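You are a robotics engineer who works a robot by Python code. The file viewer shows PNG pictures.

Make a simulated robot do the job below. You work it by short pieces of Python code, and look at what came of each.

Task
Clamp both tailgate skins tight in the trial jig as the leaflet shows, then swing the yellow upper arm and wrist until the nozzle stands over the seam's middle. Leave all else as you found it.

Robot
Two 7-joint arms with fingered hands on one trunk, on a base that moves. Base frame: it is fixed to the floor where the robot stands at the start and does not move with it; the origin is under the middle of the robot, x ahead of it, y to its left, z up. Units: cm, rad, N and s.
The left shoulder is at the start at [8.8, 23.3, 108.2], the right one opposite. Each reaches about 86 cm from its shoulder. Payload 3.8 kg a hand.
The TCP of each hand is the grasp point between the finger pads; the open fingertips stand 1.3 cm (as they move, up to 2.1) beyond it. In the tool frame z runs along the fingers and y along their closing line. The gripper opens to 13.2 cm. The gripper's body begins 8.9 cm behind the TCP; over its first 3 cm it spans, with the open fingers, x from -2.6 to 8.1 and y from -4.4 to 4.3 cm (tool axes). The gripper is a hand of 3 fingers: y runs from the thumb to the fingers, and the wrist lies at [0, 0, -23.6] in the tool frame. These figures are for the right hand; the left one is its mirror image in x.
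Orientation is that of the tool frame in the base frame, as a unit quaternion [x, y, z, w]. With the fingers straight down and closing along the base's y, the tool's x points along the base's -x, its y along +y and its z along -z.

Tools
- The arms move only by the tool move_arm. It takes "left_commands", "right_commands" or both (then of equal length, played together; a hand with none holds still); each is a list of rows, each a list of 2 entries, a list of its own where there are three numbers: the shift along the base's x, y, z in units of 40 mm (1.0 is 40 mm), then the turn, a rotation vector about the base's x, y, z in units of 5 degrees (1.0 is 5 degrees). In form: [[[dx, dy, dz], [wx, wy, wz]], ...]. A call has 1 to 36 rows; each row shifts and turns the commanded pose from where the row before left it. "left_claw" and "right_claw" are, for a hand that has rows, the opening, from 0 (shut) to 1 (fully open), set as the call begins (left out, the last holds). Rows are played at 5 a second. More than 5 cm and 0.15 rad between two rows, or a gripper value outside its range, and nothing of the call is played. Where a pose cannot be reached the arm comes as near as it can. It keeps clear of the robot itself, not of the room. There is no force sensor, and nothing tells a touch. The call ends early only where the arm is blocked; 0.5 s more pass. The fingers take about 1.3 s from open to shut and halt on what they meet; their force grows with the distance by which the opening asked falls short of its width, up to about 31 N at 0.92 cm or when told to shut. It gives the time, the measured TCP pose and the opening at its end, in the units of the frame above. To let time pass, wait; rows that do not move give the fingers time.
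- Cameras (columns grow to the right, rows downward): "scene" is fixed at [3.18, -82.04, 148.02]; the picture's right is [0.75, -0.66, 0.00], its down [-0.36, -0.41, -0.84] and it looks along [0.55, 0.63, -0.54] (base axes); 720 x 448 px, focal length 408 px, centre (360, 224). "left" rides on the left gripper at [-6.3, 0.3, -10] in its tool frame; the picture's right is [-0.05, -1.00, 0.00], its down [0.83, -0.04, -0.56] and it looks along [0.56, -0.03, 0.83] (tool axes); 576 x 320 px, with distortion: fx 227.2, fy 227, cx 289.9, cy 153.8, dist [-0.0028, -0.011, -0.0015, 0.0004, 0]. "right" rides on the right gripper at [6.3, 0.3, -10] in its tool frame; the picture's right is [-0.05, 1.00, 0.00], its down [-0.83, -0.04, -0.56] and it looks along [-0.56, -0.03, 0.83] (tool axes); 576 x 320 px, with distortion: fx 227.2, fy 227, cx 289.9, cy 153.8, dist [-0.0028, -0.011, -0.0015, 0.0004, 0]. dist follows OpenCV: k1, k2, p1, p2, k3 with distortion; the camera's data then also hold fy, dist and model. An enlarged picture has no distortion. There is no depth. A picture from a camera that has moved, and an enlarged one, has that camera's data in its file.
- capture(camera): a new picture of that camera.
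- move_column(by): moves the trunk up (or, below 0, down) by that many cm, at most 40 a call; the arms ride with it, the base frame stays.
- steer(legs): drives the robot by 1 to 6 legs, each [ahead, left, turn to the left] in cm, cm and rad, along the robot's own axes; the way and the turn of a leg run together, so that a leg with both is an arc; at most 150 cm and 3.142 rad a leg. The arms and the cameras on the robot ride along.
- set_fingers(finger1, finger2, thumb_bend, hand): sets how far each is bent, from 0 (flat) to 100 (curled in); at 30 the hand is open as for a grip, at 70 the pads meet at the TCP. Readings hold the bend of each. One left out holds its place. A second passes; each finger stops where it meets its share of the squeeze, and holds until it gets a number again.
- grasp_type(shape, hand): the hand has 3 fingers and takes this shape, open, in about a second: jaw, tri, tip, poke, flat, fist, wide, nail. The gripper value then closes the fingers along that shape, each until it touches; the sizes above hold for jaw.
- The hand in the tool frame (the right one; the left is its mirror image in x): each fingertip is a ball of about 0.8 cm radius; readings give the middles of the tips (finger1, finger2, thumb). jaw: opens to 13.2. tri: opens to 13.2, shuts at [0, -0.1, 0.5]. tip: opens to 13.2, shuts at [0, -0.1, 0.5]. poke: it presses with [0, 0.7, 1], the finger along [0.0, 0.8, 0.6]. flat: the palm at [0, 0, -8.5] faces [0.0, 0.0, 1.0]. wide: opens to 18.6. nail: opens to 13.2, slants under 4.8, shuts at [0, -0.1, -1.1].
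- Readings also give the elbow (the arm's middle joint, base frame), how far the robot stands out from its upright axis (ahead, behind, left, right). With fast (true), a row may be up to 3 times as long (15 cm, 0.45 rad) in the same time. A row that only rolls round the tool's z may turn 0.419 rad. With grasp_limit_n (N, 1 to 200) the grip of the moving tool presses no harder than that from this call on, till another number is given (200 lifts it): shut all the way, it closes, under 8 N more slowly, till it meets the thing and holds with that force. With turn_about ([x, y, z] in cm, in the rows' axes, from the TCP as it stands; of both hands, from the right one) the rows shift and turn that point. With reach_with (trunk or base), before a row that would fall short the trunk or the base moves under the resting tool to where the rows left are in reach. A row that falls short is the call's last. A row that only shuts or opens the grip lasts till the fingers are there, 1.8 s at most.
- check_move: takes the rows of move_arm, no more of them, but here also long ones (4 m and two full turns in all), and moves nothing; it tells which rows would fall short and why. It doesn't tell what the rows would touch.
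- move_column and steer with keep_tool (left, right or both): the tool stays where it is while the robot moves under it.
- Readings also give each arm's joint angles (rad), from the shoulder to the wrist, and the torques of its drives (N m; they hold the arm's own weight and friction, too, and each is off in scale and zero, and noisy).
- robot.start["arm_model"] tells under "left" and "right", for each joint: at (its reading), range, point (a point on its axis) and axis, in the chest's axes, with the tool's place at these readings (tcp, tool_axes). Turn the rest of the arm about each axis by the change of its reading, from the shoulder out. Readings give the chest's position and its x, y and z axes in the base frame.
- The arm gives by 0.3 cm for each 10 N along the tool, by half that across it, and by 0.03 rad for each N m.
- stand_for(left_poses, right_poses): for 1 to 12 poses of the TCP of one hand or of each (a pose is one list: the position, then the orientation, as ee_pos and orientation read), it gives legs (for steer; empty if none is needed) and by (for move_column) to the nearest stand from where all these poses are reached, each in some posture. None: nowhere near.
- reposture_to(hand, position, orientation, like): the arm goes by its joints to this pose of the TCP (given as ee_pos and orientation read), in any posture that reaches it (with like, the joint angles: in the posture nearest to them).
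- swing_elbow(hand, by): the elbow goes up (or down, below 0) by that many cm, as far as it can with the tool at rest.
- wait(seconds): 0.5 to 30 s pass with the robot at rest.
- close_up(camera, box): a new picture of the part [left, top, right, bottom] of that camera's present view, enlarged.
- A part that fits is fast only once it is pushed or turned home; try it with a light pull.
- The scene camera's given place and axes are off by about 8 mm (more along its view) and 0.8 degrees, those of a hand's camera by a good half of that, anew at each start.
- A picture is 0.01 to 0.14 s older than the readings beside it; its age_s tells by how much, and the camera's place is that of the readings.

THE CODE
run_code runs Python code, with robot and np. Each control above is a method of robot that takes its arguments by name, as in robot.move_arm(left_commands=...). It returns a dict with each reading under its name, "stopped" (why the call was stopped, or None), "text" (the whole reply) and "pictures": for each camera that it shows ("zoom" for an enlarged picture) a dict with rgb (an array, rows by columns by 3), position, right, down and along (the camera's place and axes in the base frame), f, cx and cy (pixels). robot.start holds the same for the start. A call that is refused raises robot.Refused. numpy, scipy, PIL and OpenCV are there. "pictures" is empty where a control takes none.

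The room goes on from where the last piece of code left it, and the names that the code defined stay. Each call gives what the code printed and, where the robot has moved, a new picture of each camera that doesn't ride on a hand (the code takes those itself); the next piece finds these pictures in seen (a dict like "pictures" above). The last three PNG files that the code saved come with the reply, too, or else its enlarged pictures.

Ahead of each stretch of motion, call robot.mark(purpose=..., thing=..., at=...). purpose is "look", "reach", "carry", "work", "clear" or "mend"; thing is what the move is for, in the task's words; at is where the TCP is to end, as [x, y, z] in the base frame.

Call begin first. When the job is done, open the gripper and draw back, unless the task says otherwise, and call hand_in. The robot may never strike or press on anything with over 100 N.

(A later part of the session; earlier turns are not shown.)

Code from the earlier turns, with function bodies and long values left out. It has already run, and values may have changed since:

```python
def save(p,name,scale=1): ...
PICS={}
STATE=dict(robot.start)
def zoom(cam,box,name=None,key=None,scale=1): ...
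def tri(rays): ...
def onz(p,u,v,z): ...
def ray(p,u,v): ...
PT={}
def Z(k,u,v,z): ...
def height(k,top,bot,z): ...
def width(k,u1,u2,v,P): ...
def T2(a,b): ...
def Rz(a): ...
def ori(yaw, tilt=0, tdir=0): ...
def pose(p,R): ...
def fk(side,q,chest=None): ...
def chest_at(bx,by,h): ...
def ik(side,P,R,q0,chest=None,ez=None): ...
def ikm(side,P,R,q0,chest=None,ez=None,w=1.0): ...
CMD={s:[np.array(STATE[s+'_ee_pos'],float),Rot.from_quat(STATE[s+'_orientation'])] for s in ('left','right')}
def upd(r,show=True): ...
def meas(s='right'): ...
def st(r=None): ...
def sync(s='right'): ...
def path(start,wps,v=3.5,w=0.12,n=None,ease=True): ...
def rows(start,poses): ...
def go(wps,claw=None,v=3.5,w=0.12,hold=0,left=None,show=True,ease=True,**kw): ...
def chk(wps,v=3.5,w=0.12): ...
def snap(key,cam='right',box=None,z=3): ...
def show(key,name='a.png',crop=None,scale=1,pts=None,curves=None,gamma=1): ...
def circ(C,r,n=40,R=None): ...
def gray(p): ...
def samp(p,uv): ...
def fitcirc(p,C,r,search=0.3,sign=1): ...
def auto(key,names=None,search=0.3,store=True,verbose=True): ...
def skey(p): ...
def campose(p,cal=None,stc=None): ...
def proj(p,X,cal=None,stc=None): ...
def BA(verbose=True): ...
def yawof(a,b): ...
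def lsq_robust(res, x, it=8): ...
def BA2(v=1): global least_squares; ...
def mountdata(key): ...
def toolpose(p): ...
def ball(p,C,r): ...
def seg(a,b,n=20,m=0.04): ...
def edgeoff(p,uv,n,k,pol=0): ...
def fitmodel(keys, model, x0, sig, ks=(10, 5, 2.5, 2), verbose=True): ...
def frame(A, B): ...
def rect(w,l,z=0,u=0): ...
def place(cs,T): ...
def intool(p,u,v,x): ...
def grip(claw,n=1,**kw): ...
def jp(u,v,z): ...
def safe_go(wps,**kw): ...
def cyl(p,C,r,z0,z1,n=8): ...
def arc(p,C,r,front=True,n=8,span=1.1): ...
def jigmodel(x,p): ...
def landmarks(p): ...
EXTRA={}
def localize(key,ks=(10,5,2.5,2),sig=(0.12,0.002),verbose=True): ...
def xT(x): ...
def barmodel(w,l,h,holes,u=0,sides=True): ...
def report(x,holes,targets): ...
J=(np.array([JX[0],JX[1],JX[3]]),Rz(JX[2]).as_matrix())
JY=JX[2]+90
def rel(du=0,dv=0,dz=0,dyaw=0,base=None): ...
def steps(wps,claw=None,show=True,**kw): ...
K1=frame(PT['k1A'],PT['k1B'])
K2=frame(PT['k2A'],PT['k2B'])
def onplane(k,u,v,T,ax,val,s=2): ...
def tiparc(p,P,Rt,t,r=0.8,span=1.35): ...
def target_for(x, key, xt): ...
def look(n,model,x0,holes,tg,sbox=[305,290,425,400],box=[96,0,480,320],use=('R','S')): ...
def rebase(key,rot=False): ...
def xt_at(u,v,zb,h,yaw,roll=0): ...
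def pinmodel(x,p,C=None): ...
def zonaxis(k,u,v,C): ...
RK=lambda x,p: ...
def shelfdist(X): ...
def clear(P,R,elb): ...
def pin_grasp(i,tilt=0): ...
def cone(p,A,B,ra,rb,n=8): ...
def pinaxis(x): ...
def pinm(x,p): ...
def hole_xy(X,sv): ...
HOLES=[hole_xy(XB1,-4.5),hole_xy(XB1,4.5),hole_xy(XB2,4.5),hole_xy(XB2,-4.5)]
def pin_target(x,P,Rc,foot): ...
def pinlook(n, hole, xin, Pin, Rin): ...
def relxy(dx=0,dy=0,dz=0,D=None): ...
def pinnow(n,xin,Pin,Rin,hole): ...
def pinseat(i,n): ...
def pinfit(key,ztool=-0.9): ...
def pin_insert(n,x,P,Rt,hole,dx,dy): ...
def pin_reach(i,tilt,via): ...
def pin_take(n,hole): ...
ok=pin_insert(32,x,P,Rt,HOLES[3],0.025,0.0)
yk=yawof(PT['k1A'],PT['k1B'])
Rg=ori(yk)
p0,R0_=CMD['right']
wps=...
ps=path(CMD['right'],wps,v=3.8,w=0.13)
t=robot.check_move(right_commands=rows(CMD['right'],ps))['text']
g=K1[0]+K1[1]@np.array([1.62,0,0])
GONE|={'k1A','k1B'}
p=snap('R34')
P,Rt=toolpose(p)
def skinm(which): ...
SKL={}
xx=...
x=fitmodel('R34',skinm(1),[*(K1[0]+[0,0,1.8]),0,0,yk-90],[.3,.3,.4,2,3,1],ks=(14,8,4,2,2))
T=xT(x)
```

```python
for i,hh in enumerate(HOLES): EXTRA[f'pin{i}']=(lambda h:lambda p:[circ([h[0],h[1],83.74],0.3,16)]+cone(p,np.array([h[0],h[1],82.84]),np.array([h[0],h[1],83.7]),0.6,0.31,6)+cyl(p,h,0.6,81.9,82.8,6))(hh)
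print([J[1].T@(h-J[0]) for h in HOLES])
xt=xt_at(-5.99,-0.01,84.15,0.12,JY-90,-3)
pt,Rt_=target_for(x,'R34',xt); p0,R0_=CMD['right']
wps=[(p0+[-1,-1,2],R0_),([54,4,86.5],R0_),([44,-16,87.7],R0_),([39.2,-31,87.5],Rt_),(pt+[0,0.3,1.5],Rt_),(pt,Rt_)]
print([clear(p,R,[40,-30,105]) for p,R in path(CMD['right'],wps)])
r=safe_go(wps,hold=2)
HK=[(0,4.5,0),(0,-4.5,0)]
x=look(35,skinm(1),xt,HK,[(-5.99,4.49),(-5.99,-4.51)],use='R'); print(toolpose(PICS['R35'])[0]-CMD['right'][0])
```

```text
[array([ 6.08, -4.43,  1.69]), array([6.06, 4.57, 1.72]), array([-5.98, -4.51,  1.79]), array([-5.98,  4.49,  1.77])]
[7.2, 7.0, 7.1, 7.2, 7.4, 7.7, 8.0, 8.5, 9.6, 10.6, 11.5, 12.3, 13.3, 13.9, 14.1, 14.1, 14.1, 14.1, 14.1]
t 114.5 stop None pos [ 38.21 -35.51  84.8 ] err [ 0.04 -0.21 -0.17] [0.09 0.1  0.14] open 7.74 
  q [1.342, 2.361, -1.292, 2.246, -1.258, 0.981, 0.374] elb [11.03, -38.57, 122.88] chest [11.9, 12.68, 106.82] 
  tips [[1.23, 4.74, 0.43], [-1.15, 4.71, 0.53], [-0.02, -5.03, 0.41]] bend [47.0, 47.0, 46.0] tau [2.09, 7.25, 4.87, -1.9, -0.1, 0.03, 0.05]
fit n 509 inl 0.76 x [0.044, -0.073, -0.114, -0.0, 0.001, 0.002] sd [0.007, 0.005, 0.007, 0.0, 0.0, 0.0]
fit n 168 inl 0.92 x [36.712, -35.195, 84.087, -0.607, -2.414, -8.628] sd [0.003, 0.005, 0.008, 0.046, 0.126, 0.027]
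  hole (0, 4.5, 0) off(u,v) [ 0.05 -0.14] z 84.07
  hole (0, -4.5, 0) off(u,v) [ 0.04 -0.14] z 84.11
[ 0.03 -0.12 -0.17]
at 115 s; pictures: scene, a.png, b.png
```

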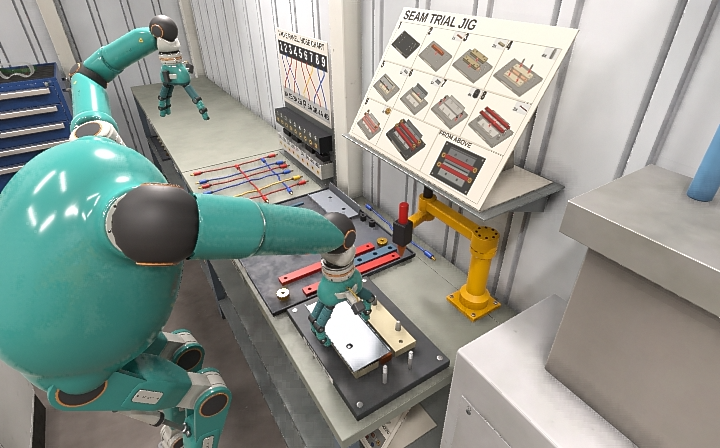

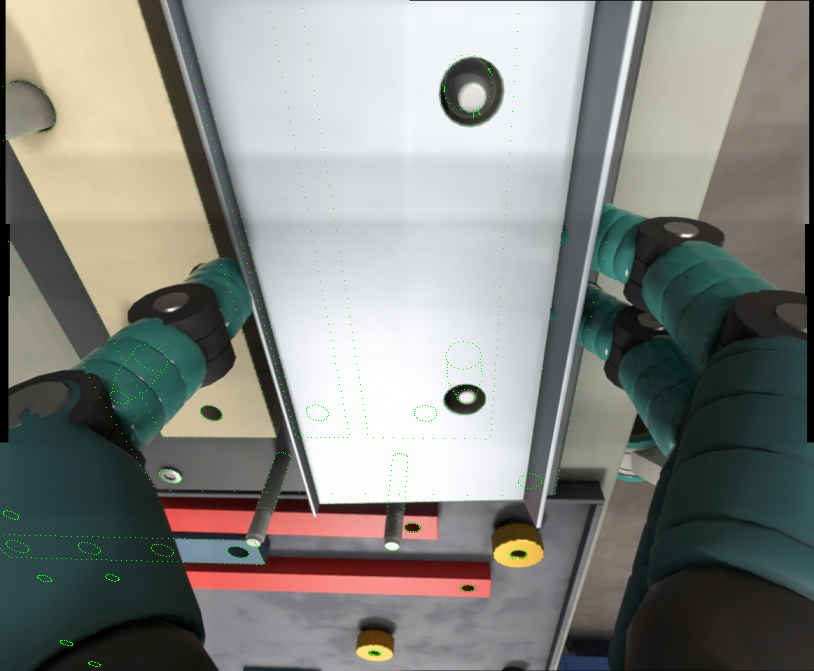

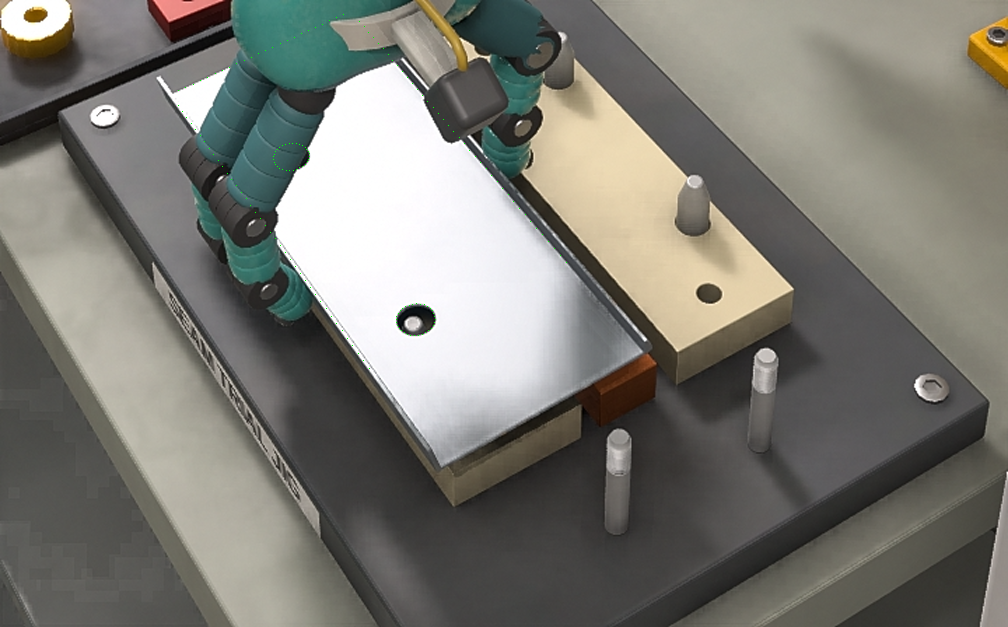

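```python
steps([rel(-0.03,0.08,d) for d in(-0.25,-0.65,-1.1,-1.55,-1.9,-2.05)])
grip(9.0/13.2)
x=look(36,skinm(1),[*jp(-5.99,0,81.74),0,0,JY-90],HK,[(-5.99,4.49),(-5.99,-4.51)],use='R')
```

```text
t 116.0 stop None pos [ 38.08 -35.26  82.99] err [-0.07 -0.04  0.07] [-0.07  0.11 -0.02] open 7.74 
  q [1.309, 2.328, -1.319, 2.255, -1.309, 0.925, 0.408] elb [11.93, -38.59, 122.41] chest [11.91, 12.68, 106.81] 
  tips [[1.23, 4.74, 0.43], [-1.15, 4.71, 0.53], [-0.02, -5.03, 0.41]] bend [47.0, 47.0, 46.0] tau [1.98, 7.86, 4.68, -1.93, -0.08, -0.12, 0.01]
t 117.3 stop None pos [ 38.12 -35.23  82.94] err [-0.03 -0.01  0.02] [-0.07  0.11 -0.02] open 9.03 
  q [1.307, 2.327, -1.319, 2.253, -1.311, 0.923, 0.41] elb [11.62, -38.81, 122.61] chest [11.9, 12.69, 106.81] 
  tips [[1.23, 5.3, 0.56], [-1.22, 5.32, 0.64], [-0.09, -5.44, 0.41]] bend [43.0, 43.0, 43.0] tau [2.03, 7.31, 4.15, -1.67, -0.01, -0.03, -0.01]
fit n 490 inl 0.65 x [-0.042, 0.066, -0.097, 0.0, 0.0, 0.001] sd [0.006, 0.005, 0.008, 0.0, 0.0, 0.0]
fit n 147 inl 0.89 x [36.747, -35.025, 81.756, 0.246, 0.082, -8.498] sd [0.004, 0.005, 0.009, 0.051, 0.144, 0.031]
  hole (0, 4.5, 0) off(u,v) [0.05 0.03] z 81.77
  hole (0, -4.5, 0) off(u,v) [0.06 0.03] z 81.74
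at 117 s; pictures: scene, a.png, b.png
```

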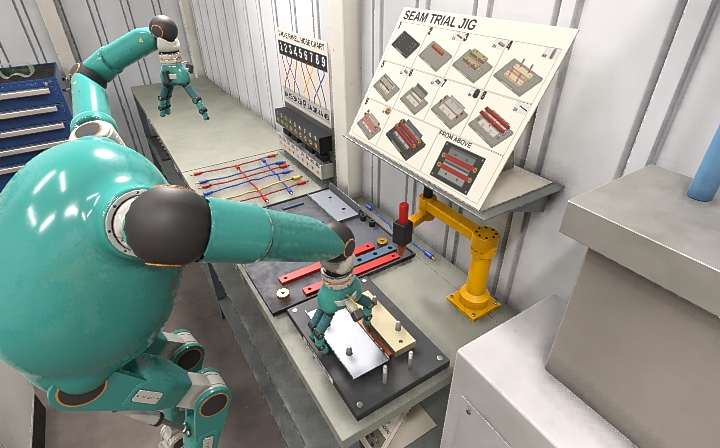

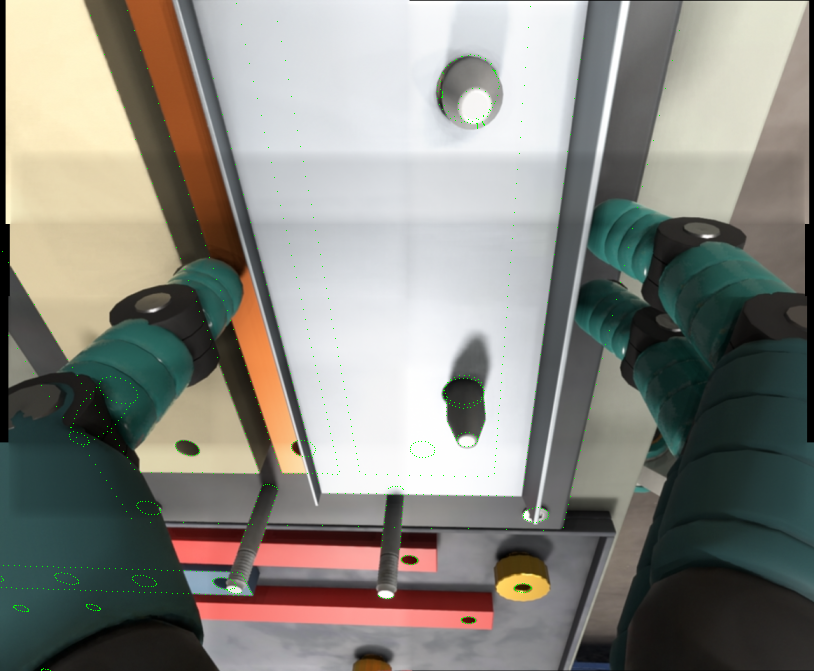

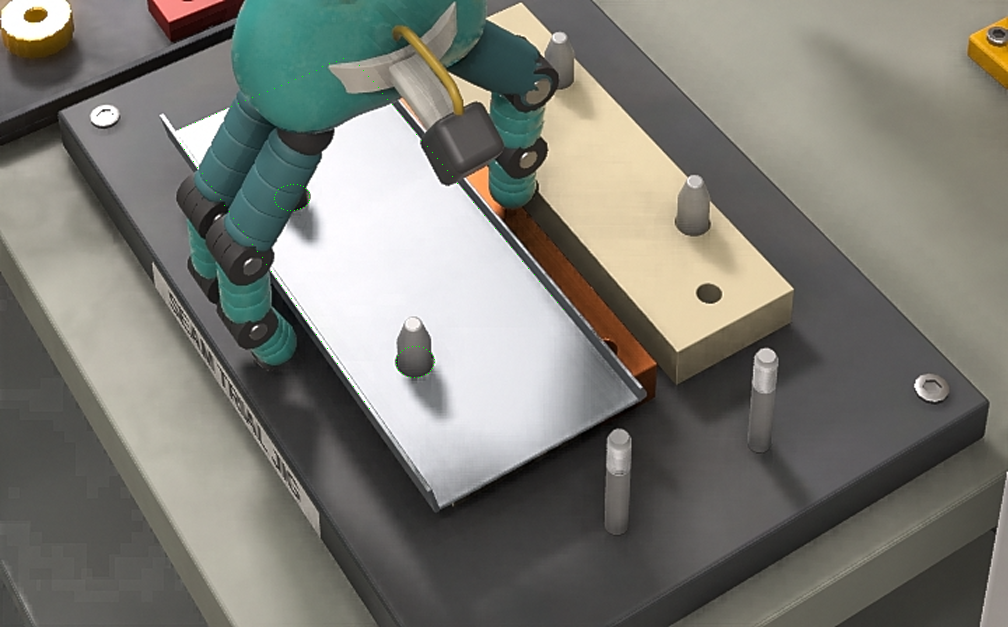

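```python
XK1=x.copy(); EXTRA.pop('cu'); EXTRA.pop('b2'); EXTRA['k1']=lambda p:skinm(1)(XK1,p)[2:]
zt=78.08
for nm,k,c,z in [('wall corner','S_t2',(872,190),zt),('post front right','S_t2',(705,232),zt),('panel base','S_t2',(565,95),zt+0.4),('rim far outer','S_t2',(925,400),78.95),('rim far inner','S_t2',(915,405),78.95)]:
    q=Z(k,*c,z); print(nm,q,K2[1].T@(q-K2[0]))
print([onplane('R29',*c,(K2[0]*[1,1,0],K2[1]),2,78.95,0.6) for c in[(300,52),(300,62)]])
show('R33','a.png',crop=(0,330,640,938),scale=1.2); show('S_skins','b.png',crop=(260,0,720,300),scale=2)
```

```text
wall corner [84.33 12.12 78.08] [10.97  1.2  -1.21]
post front right [79.12 13.45 78.08] [ 5.63  1.74 -1.21]
panel base [80.81 22.13 78.48] [ 6.01 10.58 -0.81]
rim far outer [76.81  1.28 78.95] [  5.15 -10.63  -0.34]
rim far inner [76.44  1.27 78.95] [  4.79 -10.7   -0.34]
[array([  4.92, -29.  ,  78.95]), array([  4.66, -28.97,  78.95])]
at 117 s; pictures: a.png, b.png
```

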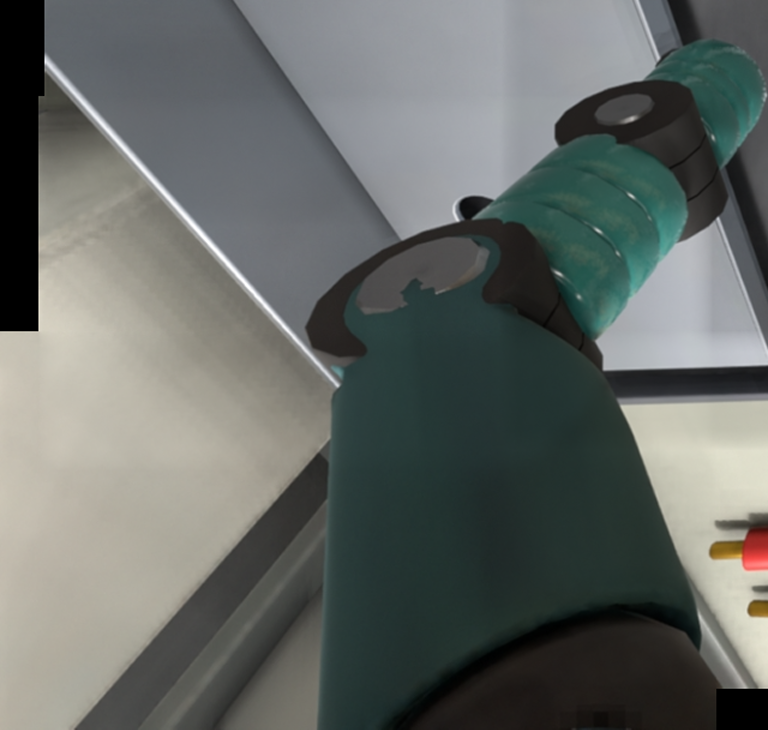

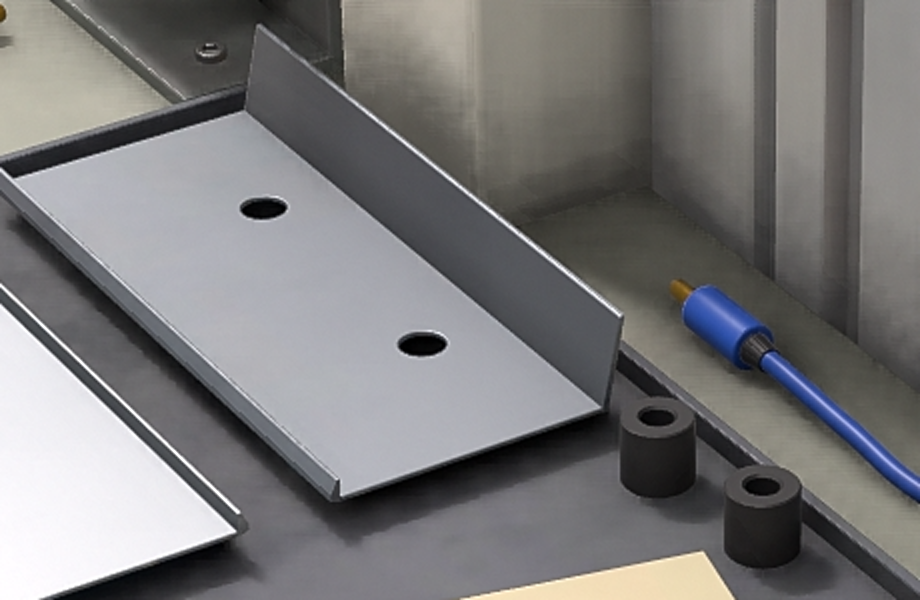

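```python
def vline(obs):
    A=[];b=[]
    for k,u,v in obs:
        o,d=ray(PICS[k],u,v); n=np.array([-d[1],d[0]]); n/=np.linalg.norm(n); A.append(n); b.append(n@o[:2])
    q=np.r_[np.linalg.lstsq(np.array(A),np.array(b),rcond=None)[0],0]; return q,K2[1].T@(q-K2[0])
print(vline([('S_skins',497,50),('R33',40/1.2,330+275/1.2),('R33',140/1.2,330+185/1.2)]))
print(vline([('S_skins',432,25),('R33',200/1.2,330+585/1.2)]))
print('thumb knuckles',[intool(PICS['R33'],u,v,1.15) for u,v in[(418/.8,336/.8),(283/.8,446/.8)]])
yk=yawof(PT['k2A'],PT['k2B']); Rg=ori(yk,3.5,yk-90)
c=K2[0]+K2[1]@np.array([-1.42,-1.2,0]); c[2]=79.85; g=c-Rg.apply([0,0,0.47]); print(g)
p0,R0_=CMD['right']
wps=[(p0+[0,0,2.0],R0_),(p0+[1.5,3,4.6],R0_),([48,-14,87.5],ori(yk)),([62,8,85.5],Rg),(g+[-2.0,0.3,4.4],Rg),(g+[0,0,3.8],Rg)]
print([clear(p,R,[46,-20,103]) for p,R in path(CMD['right'],wps,v=3.8)])
chk(wps+[(g,Rg)],v=3.8)
```

```text
(array([79.67, 14.41,  0.  ]), array([  6.03,   2.77, -79.29]))
(array([80.74, 21.92,  0.  ]), array([  5.97,  10.36, -79.29]))
thumb knuckles [array([ 1.15, -5.36, -1.8 ]), array([ 1.15, -6.  , -4.91])]
[71.69 11.59 80.32]
[11.0, 11.0, 11.0, 11.0, 10.9, 10.6, 9.8, 8.4, 7.4, 6.4, 5.6, 5.6, 5.5, 5.3, 5.1, 4.6, 4.0, 3.6, 3.5]
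every row is in reach
right fingertips at the last pose, as now bent (base frame): [[66.3, 11.1, 79.5], [66.6, 13.5, 79.4], [77.0, 10.7, 80.2]]
at 117 s; pictures: scene
```

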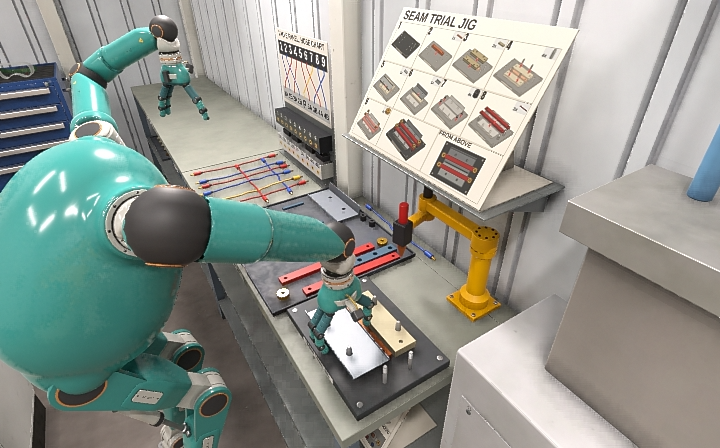

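```python
Rg=ori(yk,7,yk-90); c=K2[0]+K2[1]@np.array([-1.38,-0.4,0.85]); g=c-Rg.apply([0,0,0.47]); print(g)
wps=[(p0+[0,0,2.0],R0_),(p0+[1.5,3,4.6],R0_),([48,-14,87.5],ori(yk)),([62,8,85.8],Rg),(g+[-2.0,0.3,3.8],Rg),(g+[0,0,3.0],Rg)]
robot.mark(purpose='reach',thing='dark tailgate skin',at=g.tolist())
r=safe_go(wps,v=3.8,claw=9.8/13.2,hold=1)
p=snap('R37'); localize('R37'); P,Rt=toolpose(p); print(P-CMD['right'][0],[K2[1].T@(P+Rt@np.array(t)-K2[0]) for t in STATE['right_fingertips']])
xx=fitmodel(['R37'],lambda x,p:place([seg((x[0],-6,0),(x[0],9.9,0),40),seg((x[1],-6,0),(x[1],9.9,0),40)],K2),[-5.62,2.33],[.1,.1],ks=(5,3,2)); SKL[2]=[(xx[0],0),(xx[1],0)]
show('R37','a.png',scale=0.8,curves=skinm(2)([*K2[0],0,0,yk-90],p)+place([seg((u,-10,z),(u,10,z),80) for u,z in[(3.05,2.62),(-5.9,0.47)]],K2))
```

```text
[71.82 12.38 80.61]
t 121.5 stop None pos [71.68 12.44 83.48] err [-0.14  0.06 -0.13] [0.05 0.16 0.01] open 9.6 
  q [1.946, 0.459, -1.138, 0.984, -1.824, 1.593, 1.068] elb [48.69, -9.17, 105.1] chest [11.8, 12.78, 106.53] 
  tips [[1.25, 5.68, 0.49], [-1.17, 5.71, 0.6], [0.01, -5.72, 0.41]] bend [41.0, 40.0, 42.0] tau [18.19, 3.5, 4.55, 0.77, -0.15, -0.1, 0.04]
fit n 66 inl 0.82 x [-0.069, 0.14, -0.092, 0.001, 0.003, 0.0] sd [0.02, 0.025, 0.029, 0.002, 0.001, 0.001]
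[-0.16  0.05 -0.05] [array([-7.19, -1.63,  3.11]), array([-7.21,  0.79,  3.  ]), array([ 4.13, -0.37,  4.52])]
fit n 80 inl 1.0 x [-5.616, 2.345] sd [0.004, 0.005]
at 122 s; pictures: scene, a.png
```

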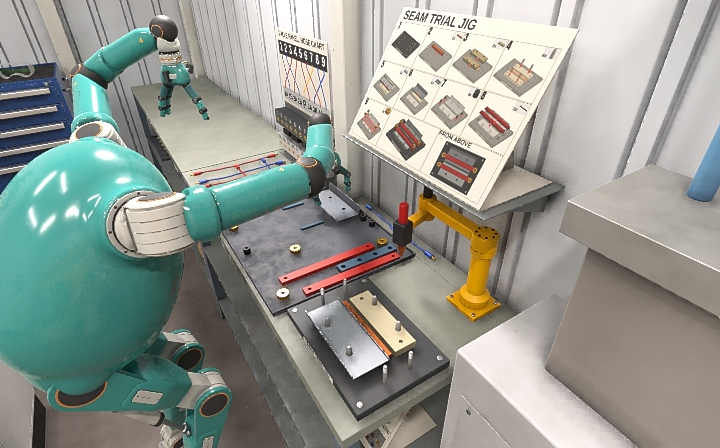

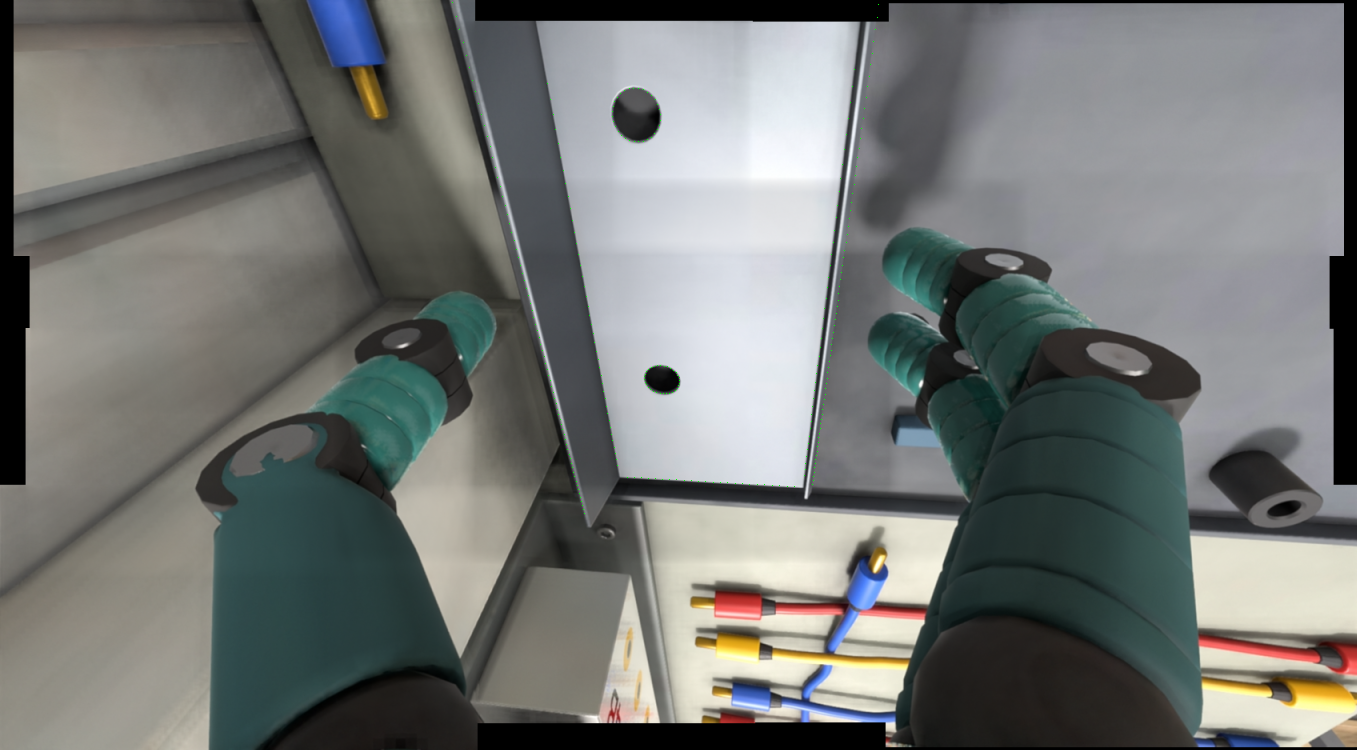

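```python
g=g+np.array([0.08,0,0.08])
steps([(g+[0,0,2.2],Rg),(g+[0,0,1.2],Rg),(g+[0,0,0.4],Rg),(g,Rg)])
grip(0,n=6,grasp_limit_n=16)
robot.mark(purpose='carry',thing='dark tailgate skin',at=jp(4.6,0,83.6).tolist())
steps([rel(dz=d) for d in(0.15,0.5,1.1,1.8)])
GONE|={'k2A','k2B'}
p=snap('R38',box=[96,0,480,320]); P,Rt=toolpose(p)
x=fitmodel('R38',skinm(2),[*(K2[0]+[0,0,1.8]),0,0,yk-90],[.3,.3,.4,2,3,1],ks=(14,8,4,2,2)); T=xT(x)
print('tips in skin frame',[T[1].T@(P+Rt@np.array(t)-T[0]) for t in STATE['right_fingertips']],P-CMD['right'][0])
show('R38','a.png',scale=0.7,curves=skinm(2)(x,p))
```

```text
t 122.6 stop None pos [71.9  12.27 80.66] err [ 0.   -0.11 -0.03] [ 0.29  0.07 -0.05] open 9.6 
  q [1.906, 0.443, -1.155, 0.969, -1.845, 1.548, 1.065] elb [48.69, -9.13, 103.51] chest [11.8, 12.78, 106.53] 
  tips [[1.25, 5.68, 0.49], [-1.17, 5.71, 0.6], [0.01, -5.72, 0.41]] bend [41.0, 40.0, 42.0] tau [17.31, 4.46, 4.48, 1.03, -0.16, -0.13, 0.05]
t 124.4 stop None pos [71.92 12.23 80.66] err [ 0.02 -0.15 -0.03] [0.13 0.24 0.1 ] open 8.58 
  q [1.908, 0.442, -1.155, 0.963, -1.843, 1.548, 1.061] elb [48.69, -9.13, 103.51] chest [11.81, 12.78, 106.53] 
  tips [[1.14, 5.14, 0.5], [-1.15, 5.12, 0.51], [0.0, -5.04, 0.42]] bend [44.0, 44.0, 44.0] tau [17.59, 3.2, 4.61, 1.06, 0.01, 0.0, -0.01]
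t 125.7 stop None pos [71.89 12.25 82.46] err [-0.01 -0.13 -0.03] [ 0.13  0.08 -0.06] open 3.87 
  q [1.932, 0.45, -1.145, 0.97, -1.831, 1.573, 1.061] elb [48.75, -8.96, 104.71] chest [11.79, 12.78, 106.53] 
  tips [[1.25, 2.27, 0.34], [-1.06, 2.47, 0.35], [-0.02, -2.22, 0.16]] bend [62.0, 61.0, 59.0] tau [17.45, 3.52, 4.55, 1.12, 0.01, 0.03, 0.05]
fit n 44 inl 0.61 x [73.295, 12.694, 81.071, -0.761, -7.866, -5.965] sd [0.009, 0.01, 0.024, 0.199, 0.34, 0.089]
tips in skin frame [array([-3.51, -1.75,  1.2 ]), array([-3.61,  0.57,  1.18]), array([ 1.03, -0.68,  1.3 ])] [-0.04 -0.14 -0.1 ]
at 127 s; pictures: scene, a.png
```

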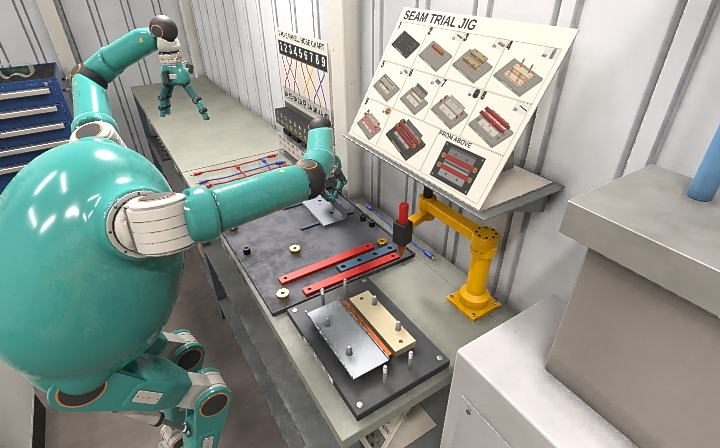

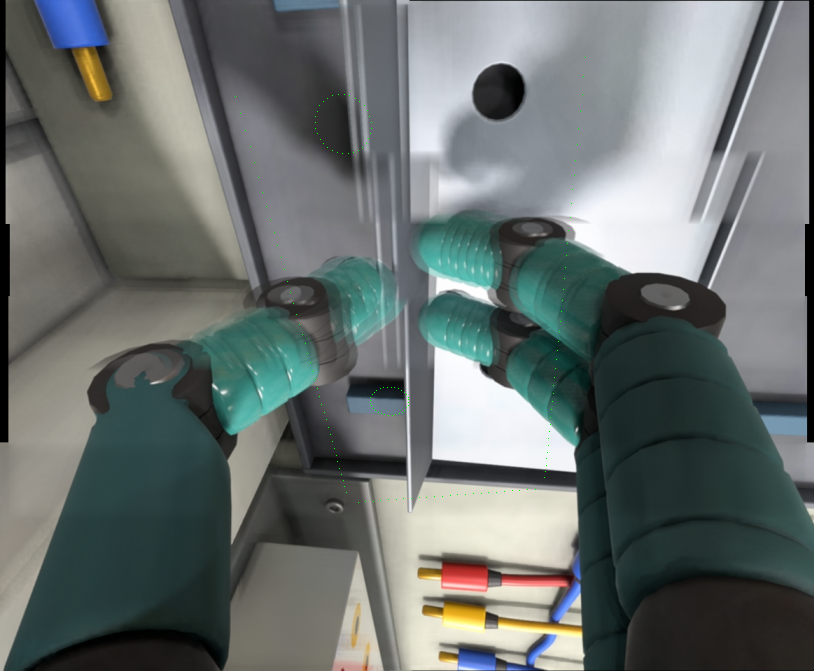

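```python
p=snap('R39'); show('R39','a.png',scale=0.8)
zoom('scene',[280,180,370,236],'b.png','S39',2)
print(p['position'],p['age_s'])
```

```text
[69.41  6.22 92.35] 0.093
at 127 s; pictures: a.png, b.png
```

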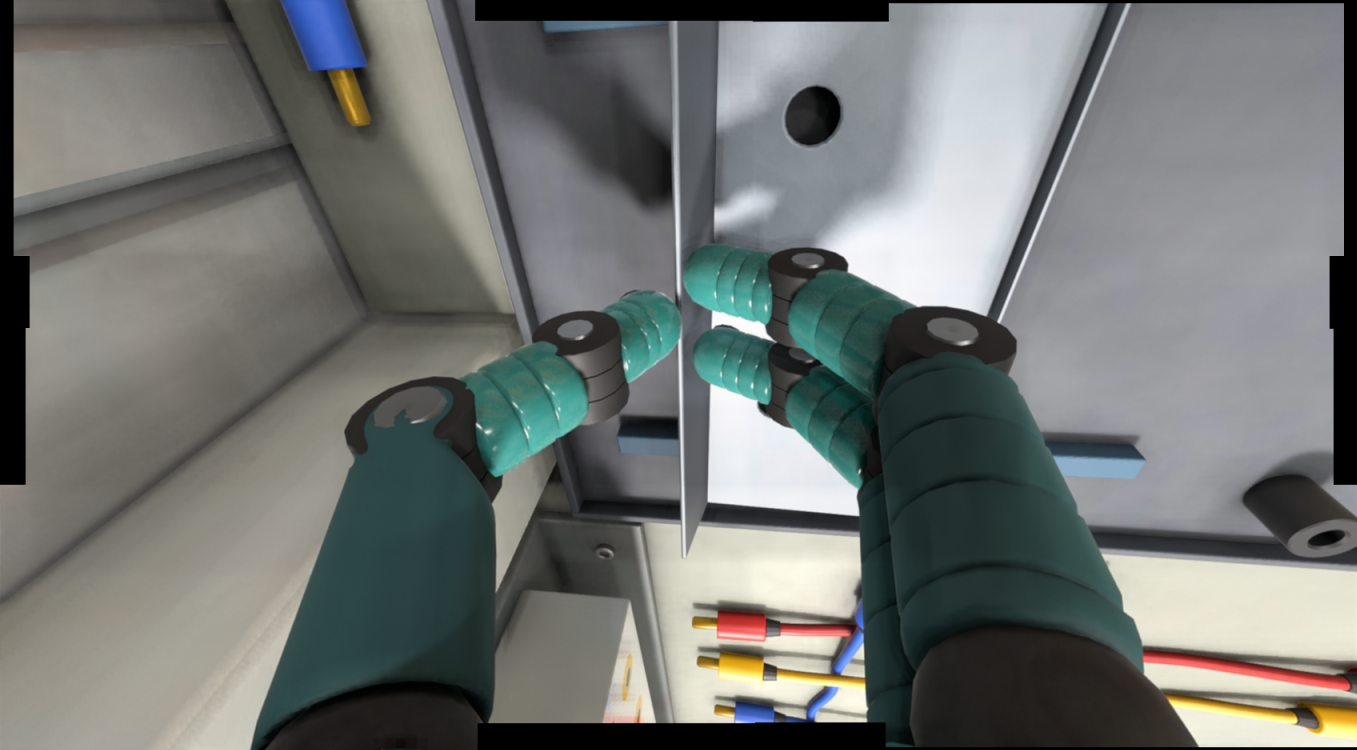

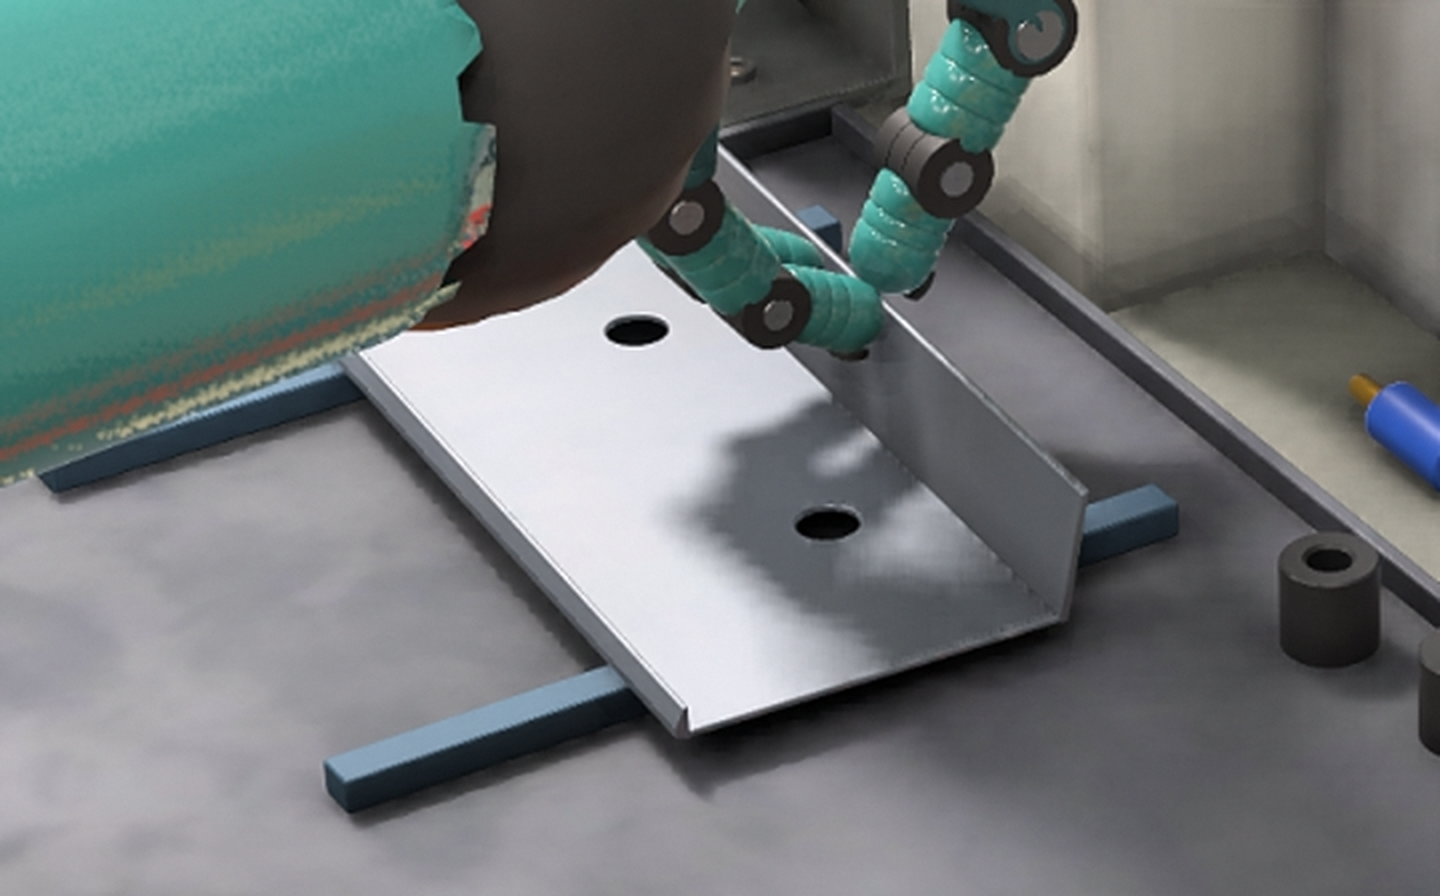

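```python
A=Z('S39',637,330,79.29); B=Z('S39',827,523,79.29); print(A,B,np.linalg.norm(A-B))
x=fitmodel(['S39'],skinm(2),[*((A+B)/2),0,0,yawof(A,B)-90],[.2,.2,.02,.2,.2,1],ks=(4,2,2))
K2n=(x[:3].copy(),Rz(x[5]).as_matrix()); yk=x[5]+90
EXTRA['k2']=lambda p:skinm(2)([*K2n[0],0,0,yk-90],p); localize('R39',ks=(14,8,4,2)); P,Rt=toolpose(PICS['R39']); print(P,P-CMD['right'][0]); EXTRA.pop('k2')
zoom('scene',[316,218,332,228],'a.png','S39b',1.5)
print([onplane('S39',*c,K2n,1,-9.95) for c in[(687,708),(674,727),(684,738),(692,730),(1086,490),(1070,620)]])
```

```text
[70.01 17.64 79.29] [68.28  8.79 79.29] 9.019213930313024
fit n 98 inl 0.77 x [69.143, 13.208, 79.289, 0.03, 0.055, -10.992] sd [0.021, 0.03, 0.02, 0.089, 0.176, 0.125]
fit n 135 inl 0.72 x [0.009, 0.197, 0.046, -0.001, 0.001, -0.001] sd [0.014, 0.015, 0.015, 0.001, 0.001, 0.001]
[71.85 12.41 82.4 ] [-0.05  0.03 -0.09]
[array([-5.63, -9.95,  0.51]), array([-5.93, -9.95,  0.17]), array([-5.74, -9.95, -0.14]), array([-5.56, -9.95, -0.02]), array([ 3.04, -9.95,  2.67]), array([ 2.6 , -9.95, -0.17])]
at 127 s; pictures: a.png
```

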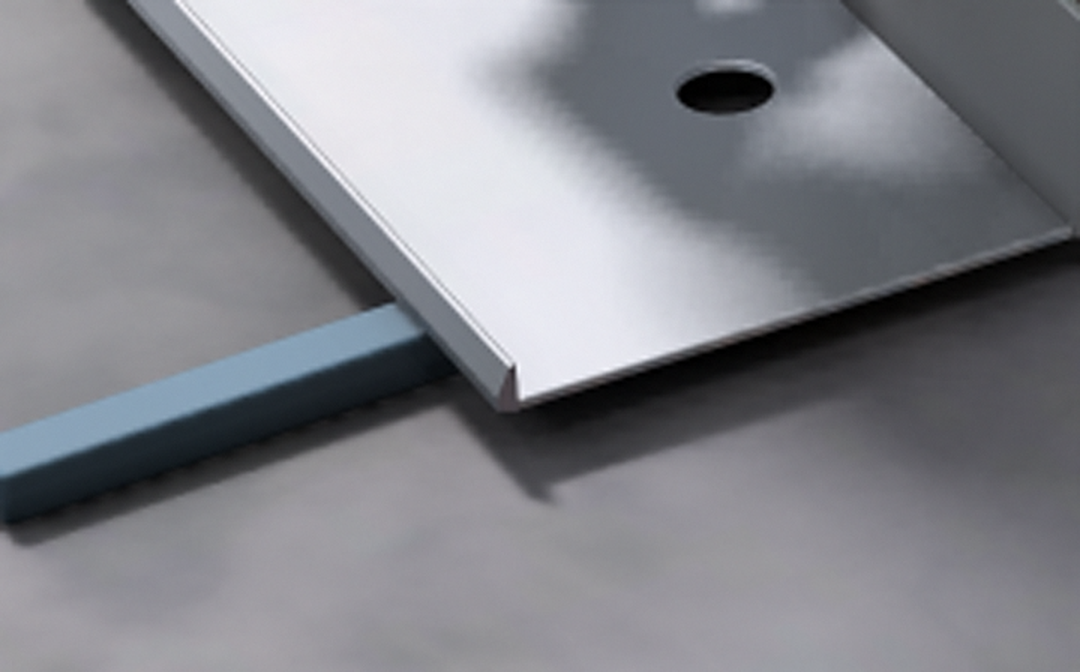

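```python
Rg=ori(yk); g=K2n[0]+K2n[1]@np.array([0.42,-0.2,0]); g[2]=79.88
robot.mark(purpose='mend',thing='dark tailgate skin',at=g.tolist())
r=robot.set_fingers(finger1=30,finger2=30,thumb_bend=53,hand='right'); upd(r)
p=snap('R40',box=[96,0,480,320]); P,Rt=toolpose(p)
x=fitmodel('R40',skinm(2),[*K2n[0],0,0,yk-90],[.3,.3,.1,1,1,1],ks=(14,8,4,2,2)); show('R40','a.png',scale=0.6,curves=skinm(2)(x,p))
```

```text
t 128.5 stop None pos [71.88 12.27 82.44] err [-0.02 -0.11 -0.05] [ 0.13  0.08 -0.06] open 6.84 
  q [1.932, 0.452, -1.147, 0.972, -1.831, 1.573, 1.063] elb [48.75, -8.96, 104.71] chest [11.8, 12.78, 106.53] 
  tips [[1.23, 4.6, 0.8], [-1.22, 4.79, 0.88], [0.03, -3.72, 0.39]] bend [47.0, 45.0, 53.0] tau [17.72, 4.3, 4.68, 0.75, -0.07, -0.02, 0.01]
fit n 159 inl 0.83 x [69.089, 13.038, 79.256, 0.102, -0.11, -10.958] sd [0.003, 0.006, 0.013, 0.075, 0.134, 0.035]
at 128 s; pictures: scene, a.png
```

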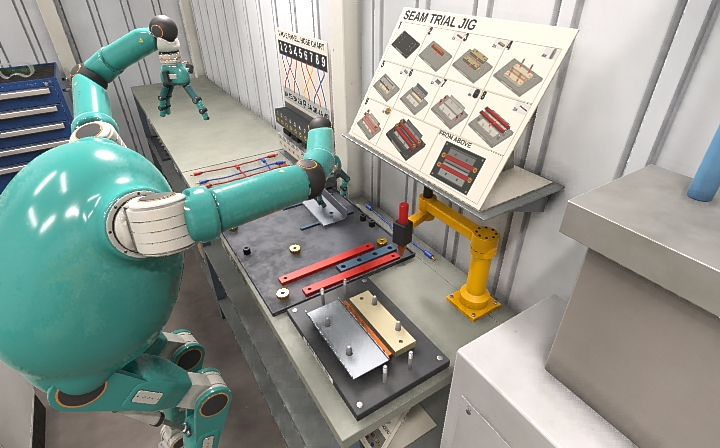

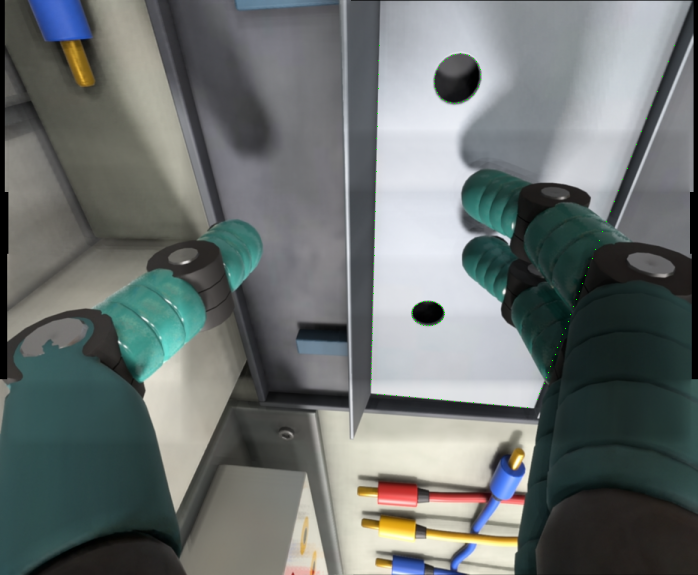

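```python
print(r['text'][-900:])
g1=g.copy(); g1[2]=82.2
steps(path(CMD['right'],[(g1,Rg)],v=1.2,w=0.06))
```

```text
ertips: [[-1.17, 7.42, 0.47], [1.21, 7.36, 0.5], [0.0, -7.56, 0.42]]
left_joint angles: [2.286, 1.855, -1.114, 2.056, -0.972, 1.986, -0.162]
left_joint torques: [7.53, -0.47, 3.78, -2.67, 0.12, 0.01, -0.17]
left_elbow: [23.63, 66.09, 118.1]
right_ee_pos: [71.88, 12.27, 82.44]
right_orientation: [-0.651, 0.757, -0.045, 0.04]
right_opening: 6.84
right_shape: fingers
right_bend: [47.0, 45.0, 53.0]
right_fingertips: [[1.23, 4.6, 0.8], [-1.22, 4.79, 0.88], [0.03, -3.72, 0.39]]
right_joint angles: [1.932, 0.452, -1.147, 0.972, -1.831, 1.573, 1.063]
right_joint torques: [17.72, 4.3, 4.68, 0.75, -0.07, -0.02, 0.01]
right_elbow: [48.75, -8.96, 104.71]
trunk travel left (down, up): [-36.9, 11.3]
robot x, y, heading: [7.11, 12.81, -0.003]
stands out: [71.1, 28.0, 60.3, 30.7]
chest position: [11.8, 12.78, 106.53]
chest axes: [[0.8863, -0.0012, -0.4631], [0.0014, 1.0, 0.0], [0.4631, -0.0006, 0.8863]]
t 130.0 stop None pos [69.52 12.74 82.19] err [ 0.   -0.19 -0.01] [ 0.06 -0.25  0.12] open 9.32 
  q [1.923, 0.435, -1.119, 0.946, -1.758, 1.641, 1.091] elb [48.73, -8.77, 104.28] chest [11.8, 12.77, 106.53] 
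  tips [[1.24, 7.21, 0.59], [-1.21, 7.4, 0.5], [0.02, -3.53, 0.41]] bend [31.0, 30.0, 45.0] tau [17.42, 4.2, 4.66, 0.84, 0.03, 0.02, -0.02]
at 130 s; pictures: scene
```

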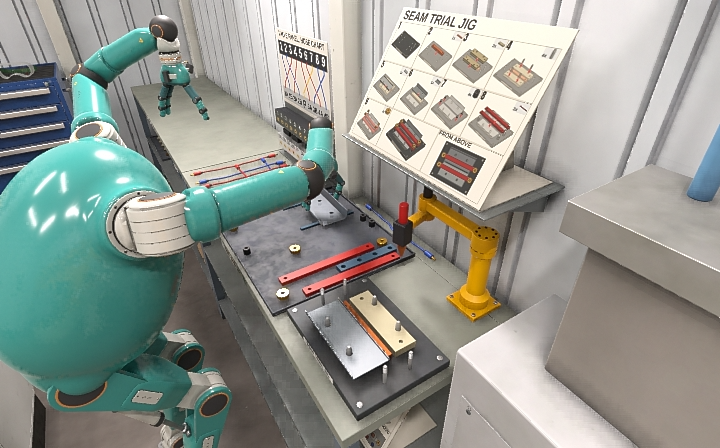

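```python
p=snap('R41'); EXTRA['k2']=lambda p:skinm(2)([*K2n[0],0,0,yk-90],p); localize('R41',ks=(14,8,4,2)); EXTRA.pop('k2'); P,Rt=toolpose(p)
print(P-CMD['right'][0],[K2n[1].T@(P+Rt@np.array(t)-K2n[0]) for t in STATE['right_fingertips']])
show('R41','a.png',scale=0.8,curves=skinm(2)([*K2n[0],0,0,yk-90],p)+[ball(p,P+Rt@np.array(t),0.8) for t in STATE['right_fingertips']])
zoom('scene',[280,180,370,236],'b.png','S41',1.5)
```

```text
fit n 186 inl 0.84 x [0.061, 0.146, -0.017, -0.002, 0.002, -0.0] sd [0.015, 0.015, 0.015, 0.001, 0.001, 0.0]
[-0.05  0.   -0.02] [array([-6.84, -1.46,  2.27]), array([-7.03,  0.99,  2.36]), array([ 3.9 , -0.22,  2.49])]
at 130 s; pictures: a.png, b.png
```

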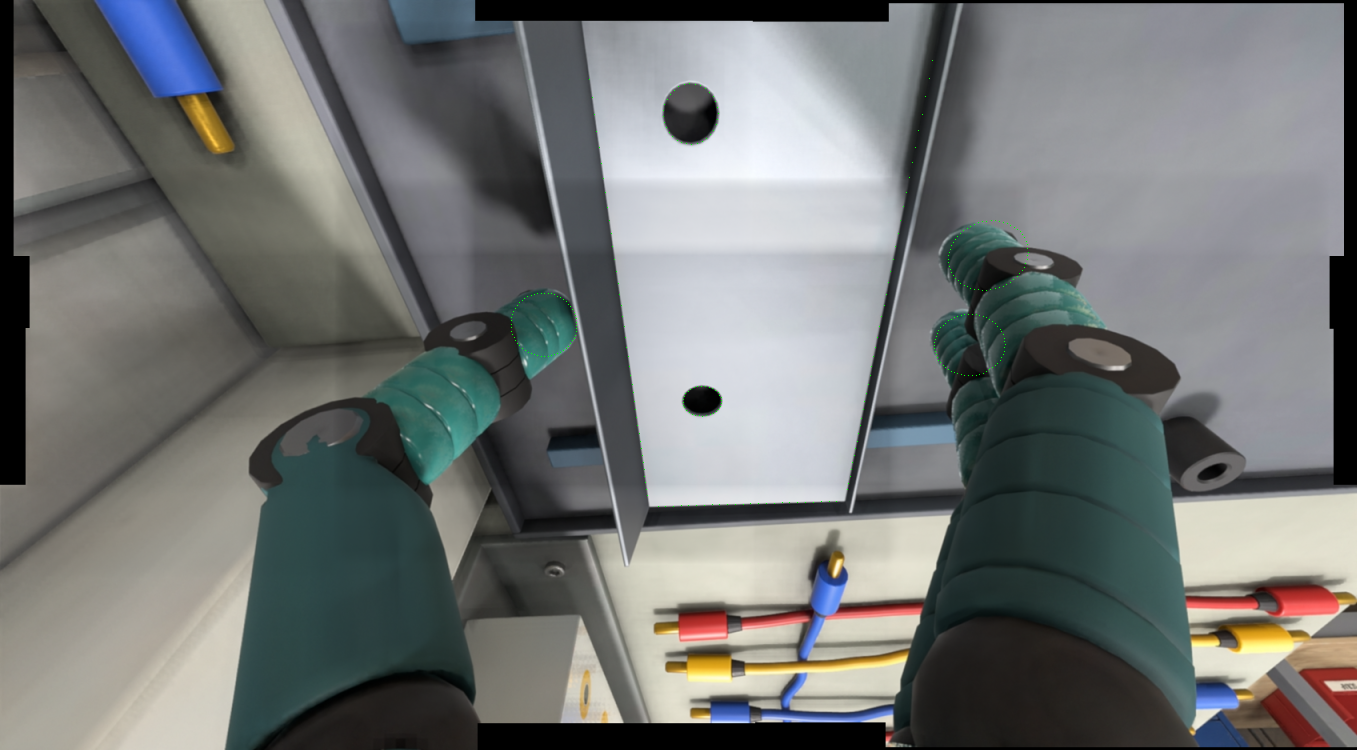

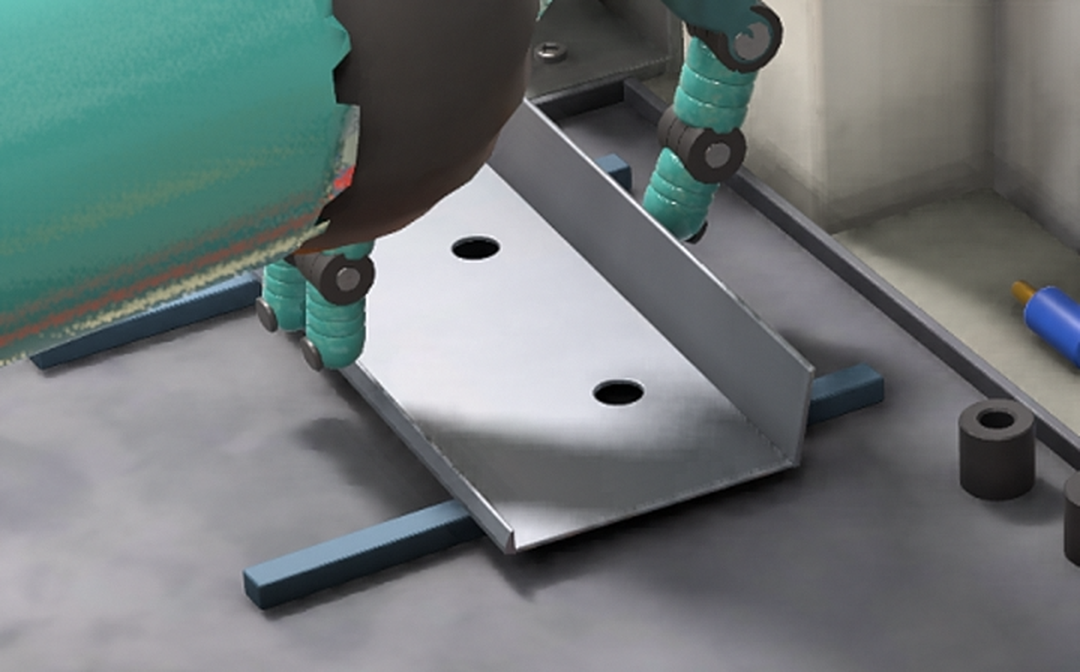

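```python
g=CMD['right'][0].copy(); g[2]=79.87
steps([(g+[0,0,d],Rg) for d in(1.9,1.2,0.5,0.1,0)],grasp_limit_n=20)
r=robot.set_fingers(finger1=38,finger2=38,thumb_bend=63,hand='right'); upd(r)
steps([rel()]*2)
p=snap('R42',box=[96,0,480,320]); P,Rt=toolpose(p)
x=fitmodel('R42',skinm(2),[*K2n[0],0,0,yk-90],[.3,.3,.3,2,2,1],ks=(14,8,4,2,2)); T=xT(x); show('R42','a.png',scale=0.7,curves=skinm(2)(x,p))
print('tips in skin frame',[T[1].T@(P+Rt@np.array(t)-T[0]) for t in STATE['right_fingertips']])
```

```text
t 131.5 stop None pos [69.55 12.83 79.97] err [ 0.03 -0.1   0.1 ] [ 0.06 -0.25  0.12] open 9.21 
  q [1.892, 0.422, -1.134, 0.932, -1.773, 1.602, 1.082] elb [48.35, -8.74, 103.17] chest [11.8, 12.78, 106.53] 
  tips [[1.16, 7.31, 0.53], [-1.21, 7.4, 0.5], [0.03, -3.33, 0.28]] bend [30.0, 30.0, 53.0] tau [17.95, 3.4, 4.47, 0.64, 0.01, 0.08, -0.02]
t 132.7 stop None pos [69.56 12.86 79.99] err [ 0.04 -0.07  0.12] [-0.16  0.02  0.28] open 8.32 
  q [1.895, 0.415, -1.134, 0.92, -1.772, 1.606, 1.077] elb [48.39, -8.04, 103.05] chest [11.8, 12.77, 106.53] 
  tips [[1.18, 8.06, 0.01], [-1.19, 7.96, 0.13], [0.0, -1.69, 0.26]] bend [24.0, 24.0, 64.0] tau [17.09, 3.7, 4.47, 1.3, 0.31, 0.11, 0.02]
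t 133.2 stop None pos [69.56 12.86 79.99] err [ 0.04 -0.07  0.12] [-0.09 -0.07  0.28] open 8.32 
  q [1.895, 0.415, -1.134, 0.92, -1.772, 1.606, 1.077] elb [48.39, -8.04, 103.05] chest [11.8, 12.77, 106.53] 
  tips [[1.18, 8.06, 0.01], [-1.19, 7.96, 0.13], [0.0, -1.69, 0.26]] bend [24.0, 24.0, 64.0] tau [17.58, 3.39, 4.67, 1.29, 0.36, 0.08, -0.01]
fit n 68 inl 0.96 x [69.37, 13.006, 79.364, 1.452, 1.796, -10.71] sd [0.011, 0.036, 0.022, 0.13, 0.183, 0.046]
tips in skin frame [array([-7.84, -1.16,  0.24]), array([-7.73,  1.21,  0.07]), array([1.92, 0.01, 0.31])]
at 133 s; pictures: scene, a.png
```

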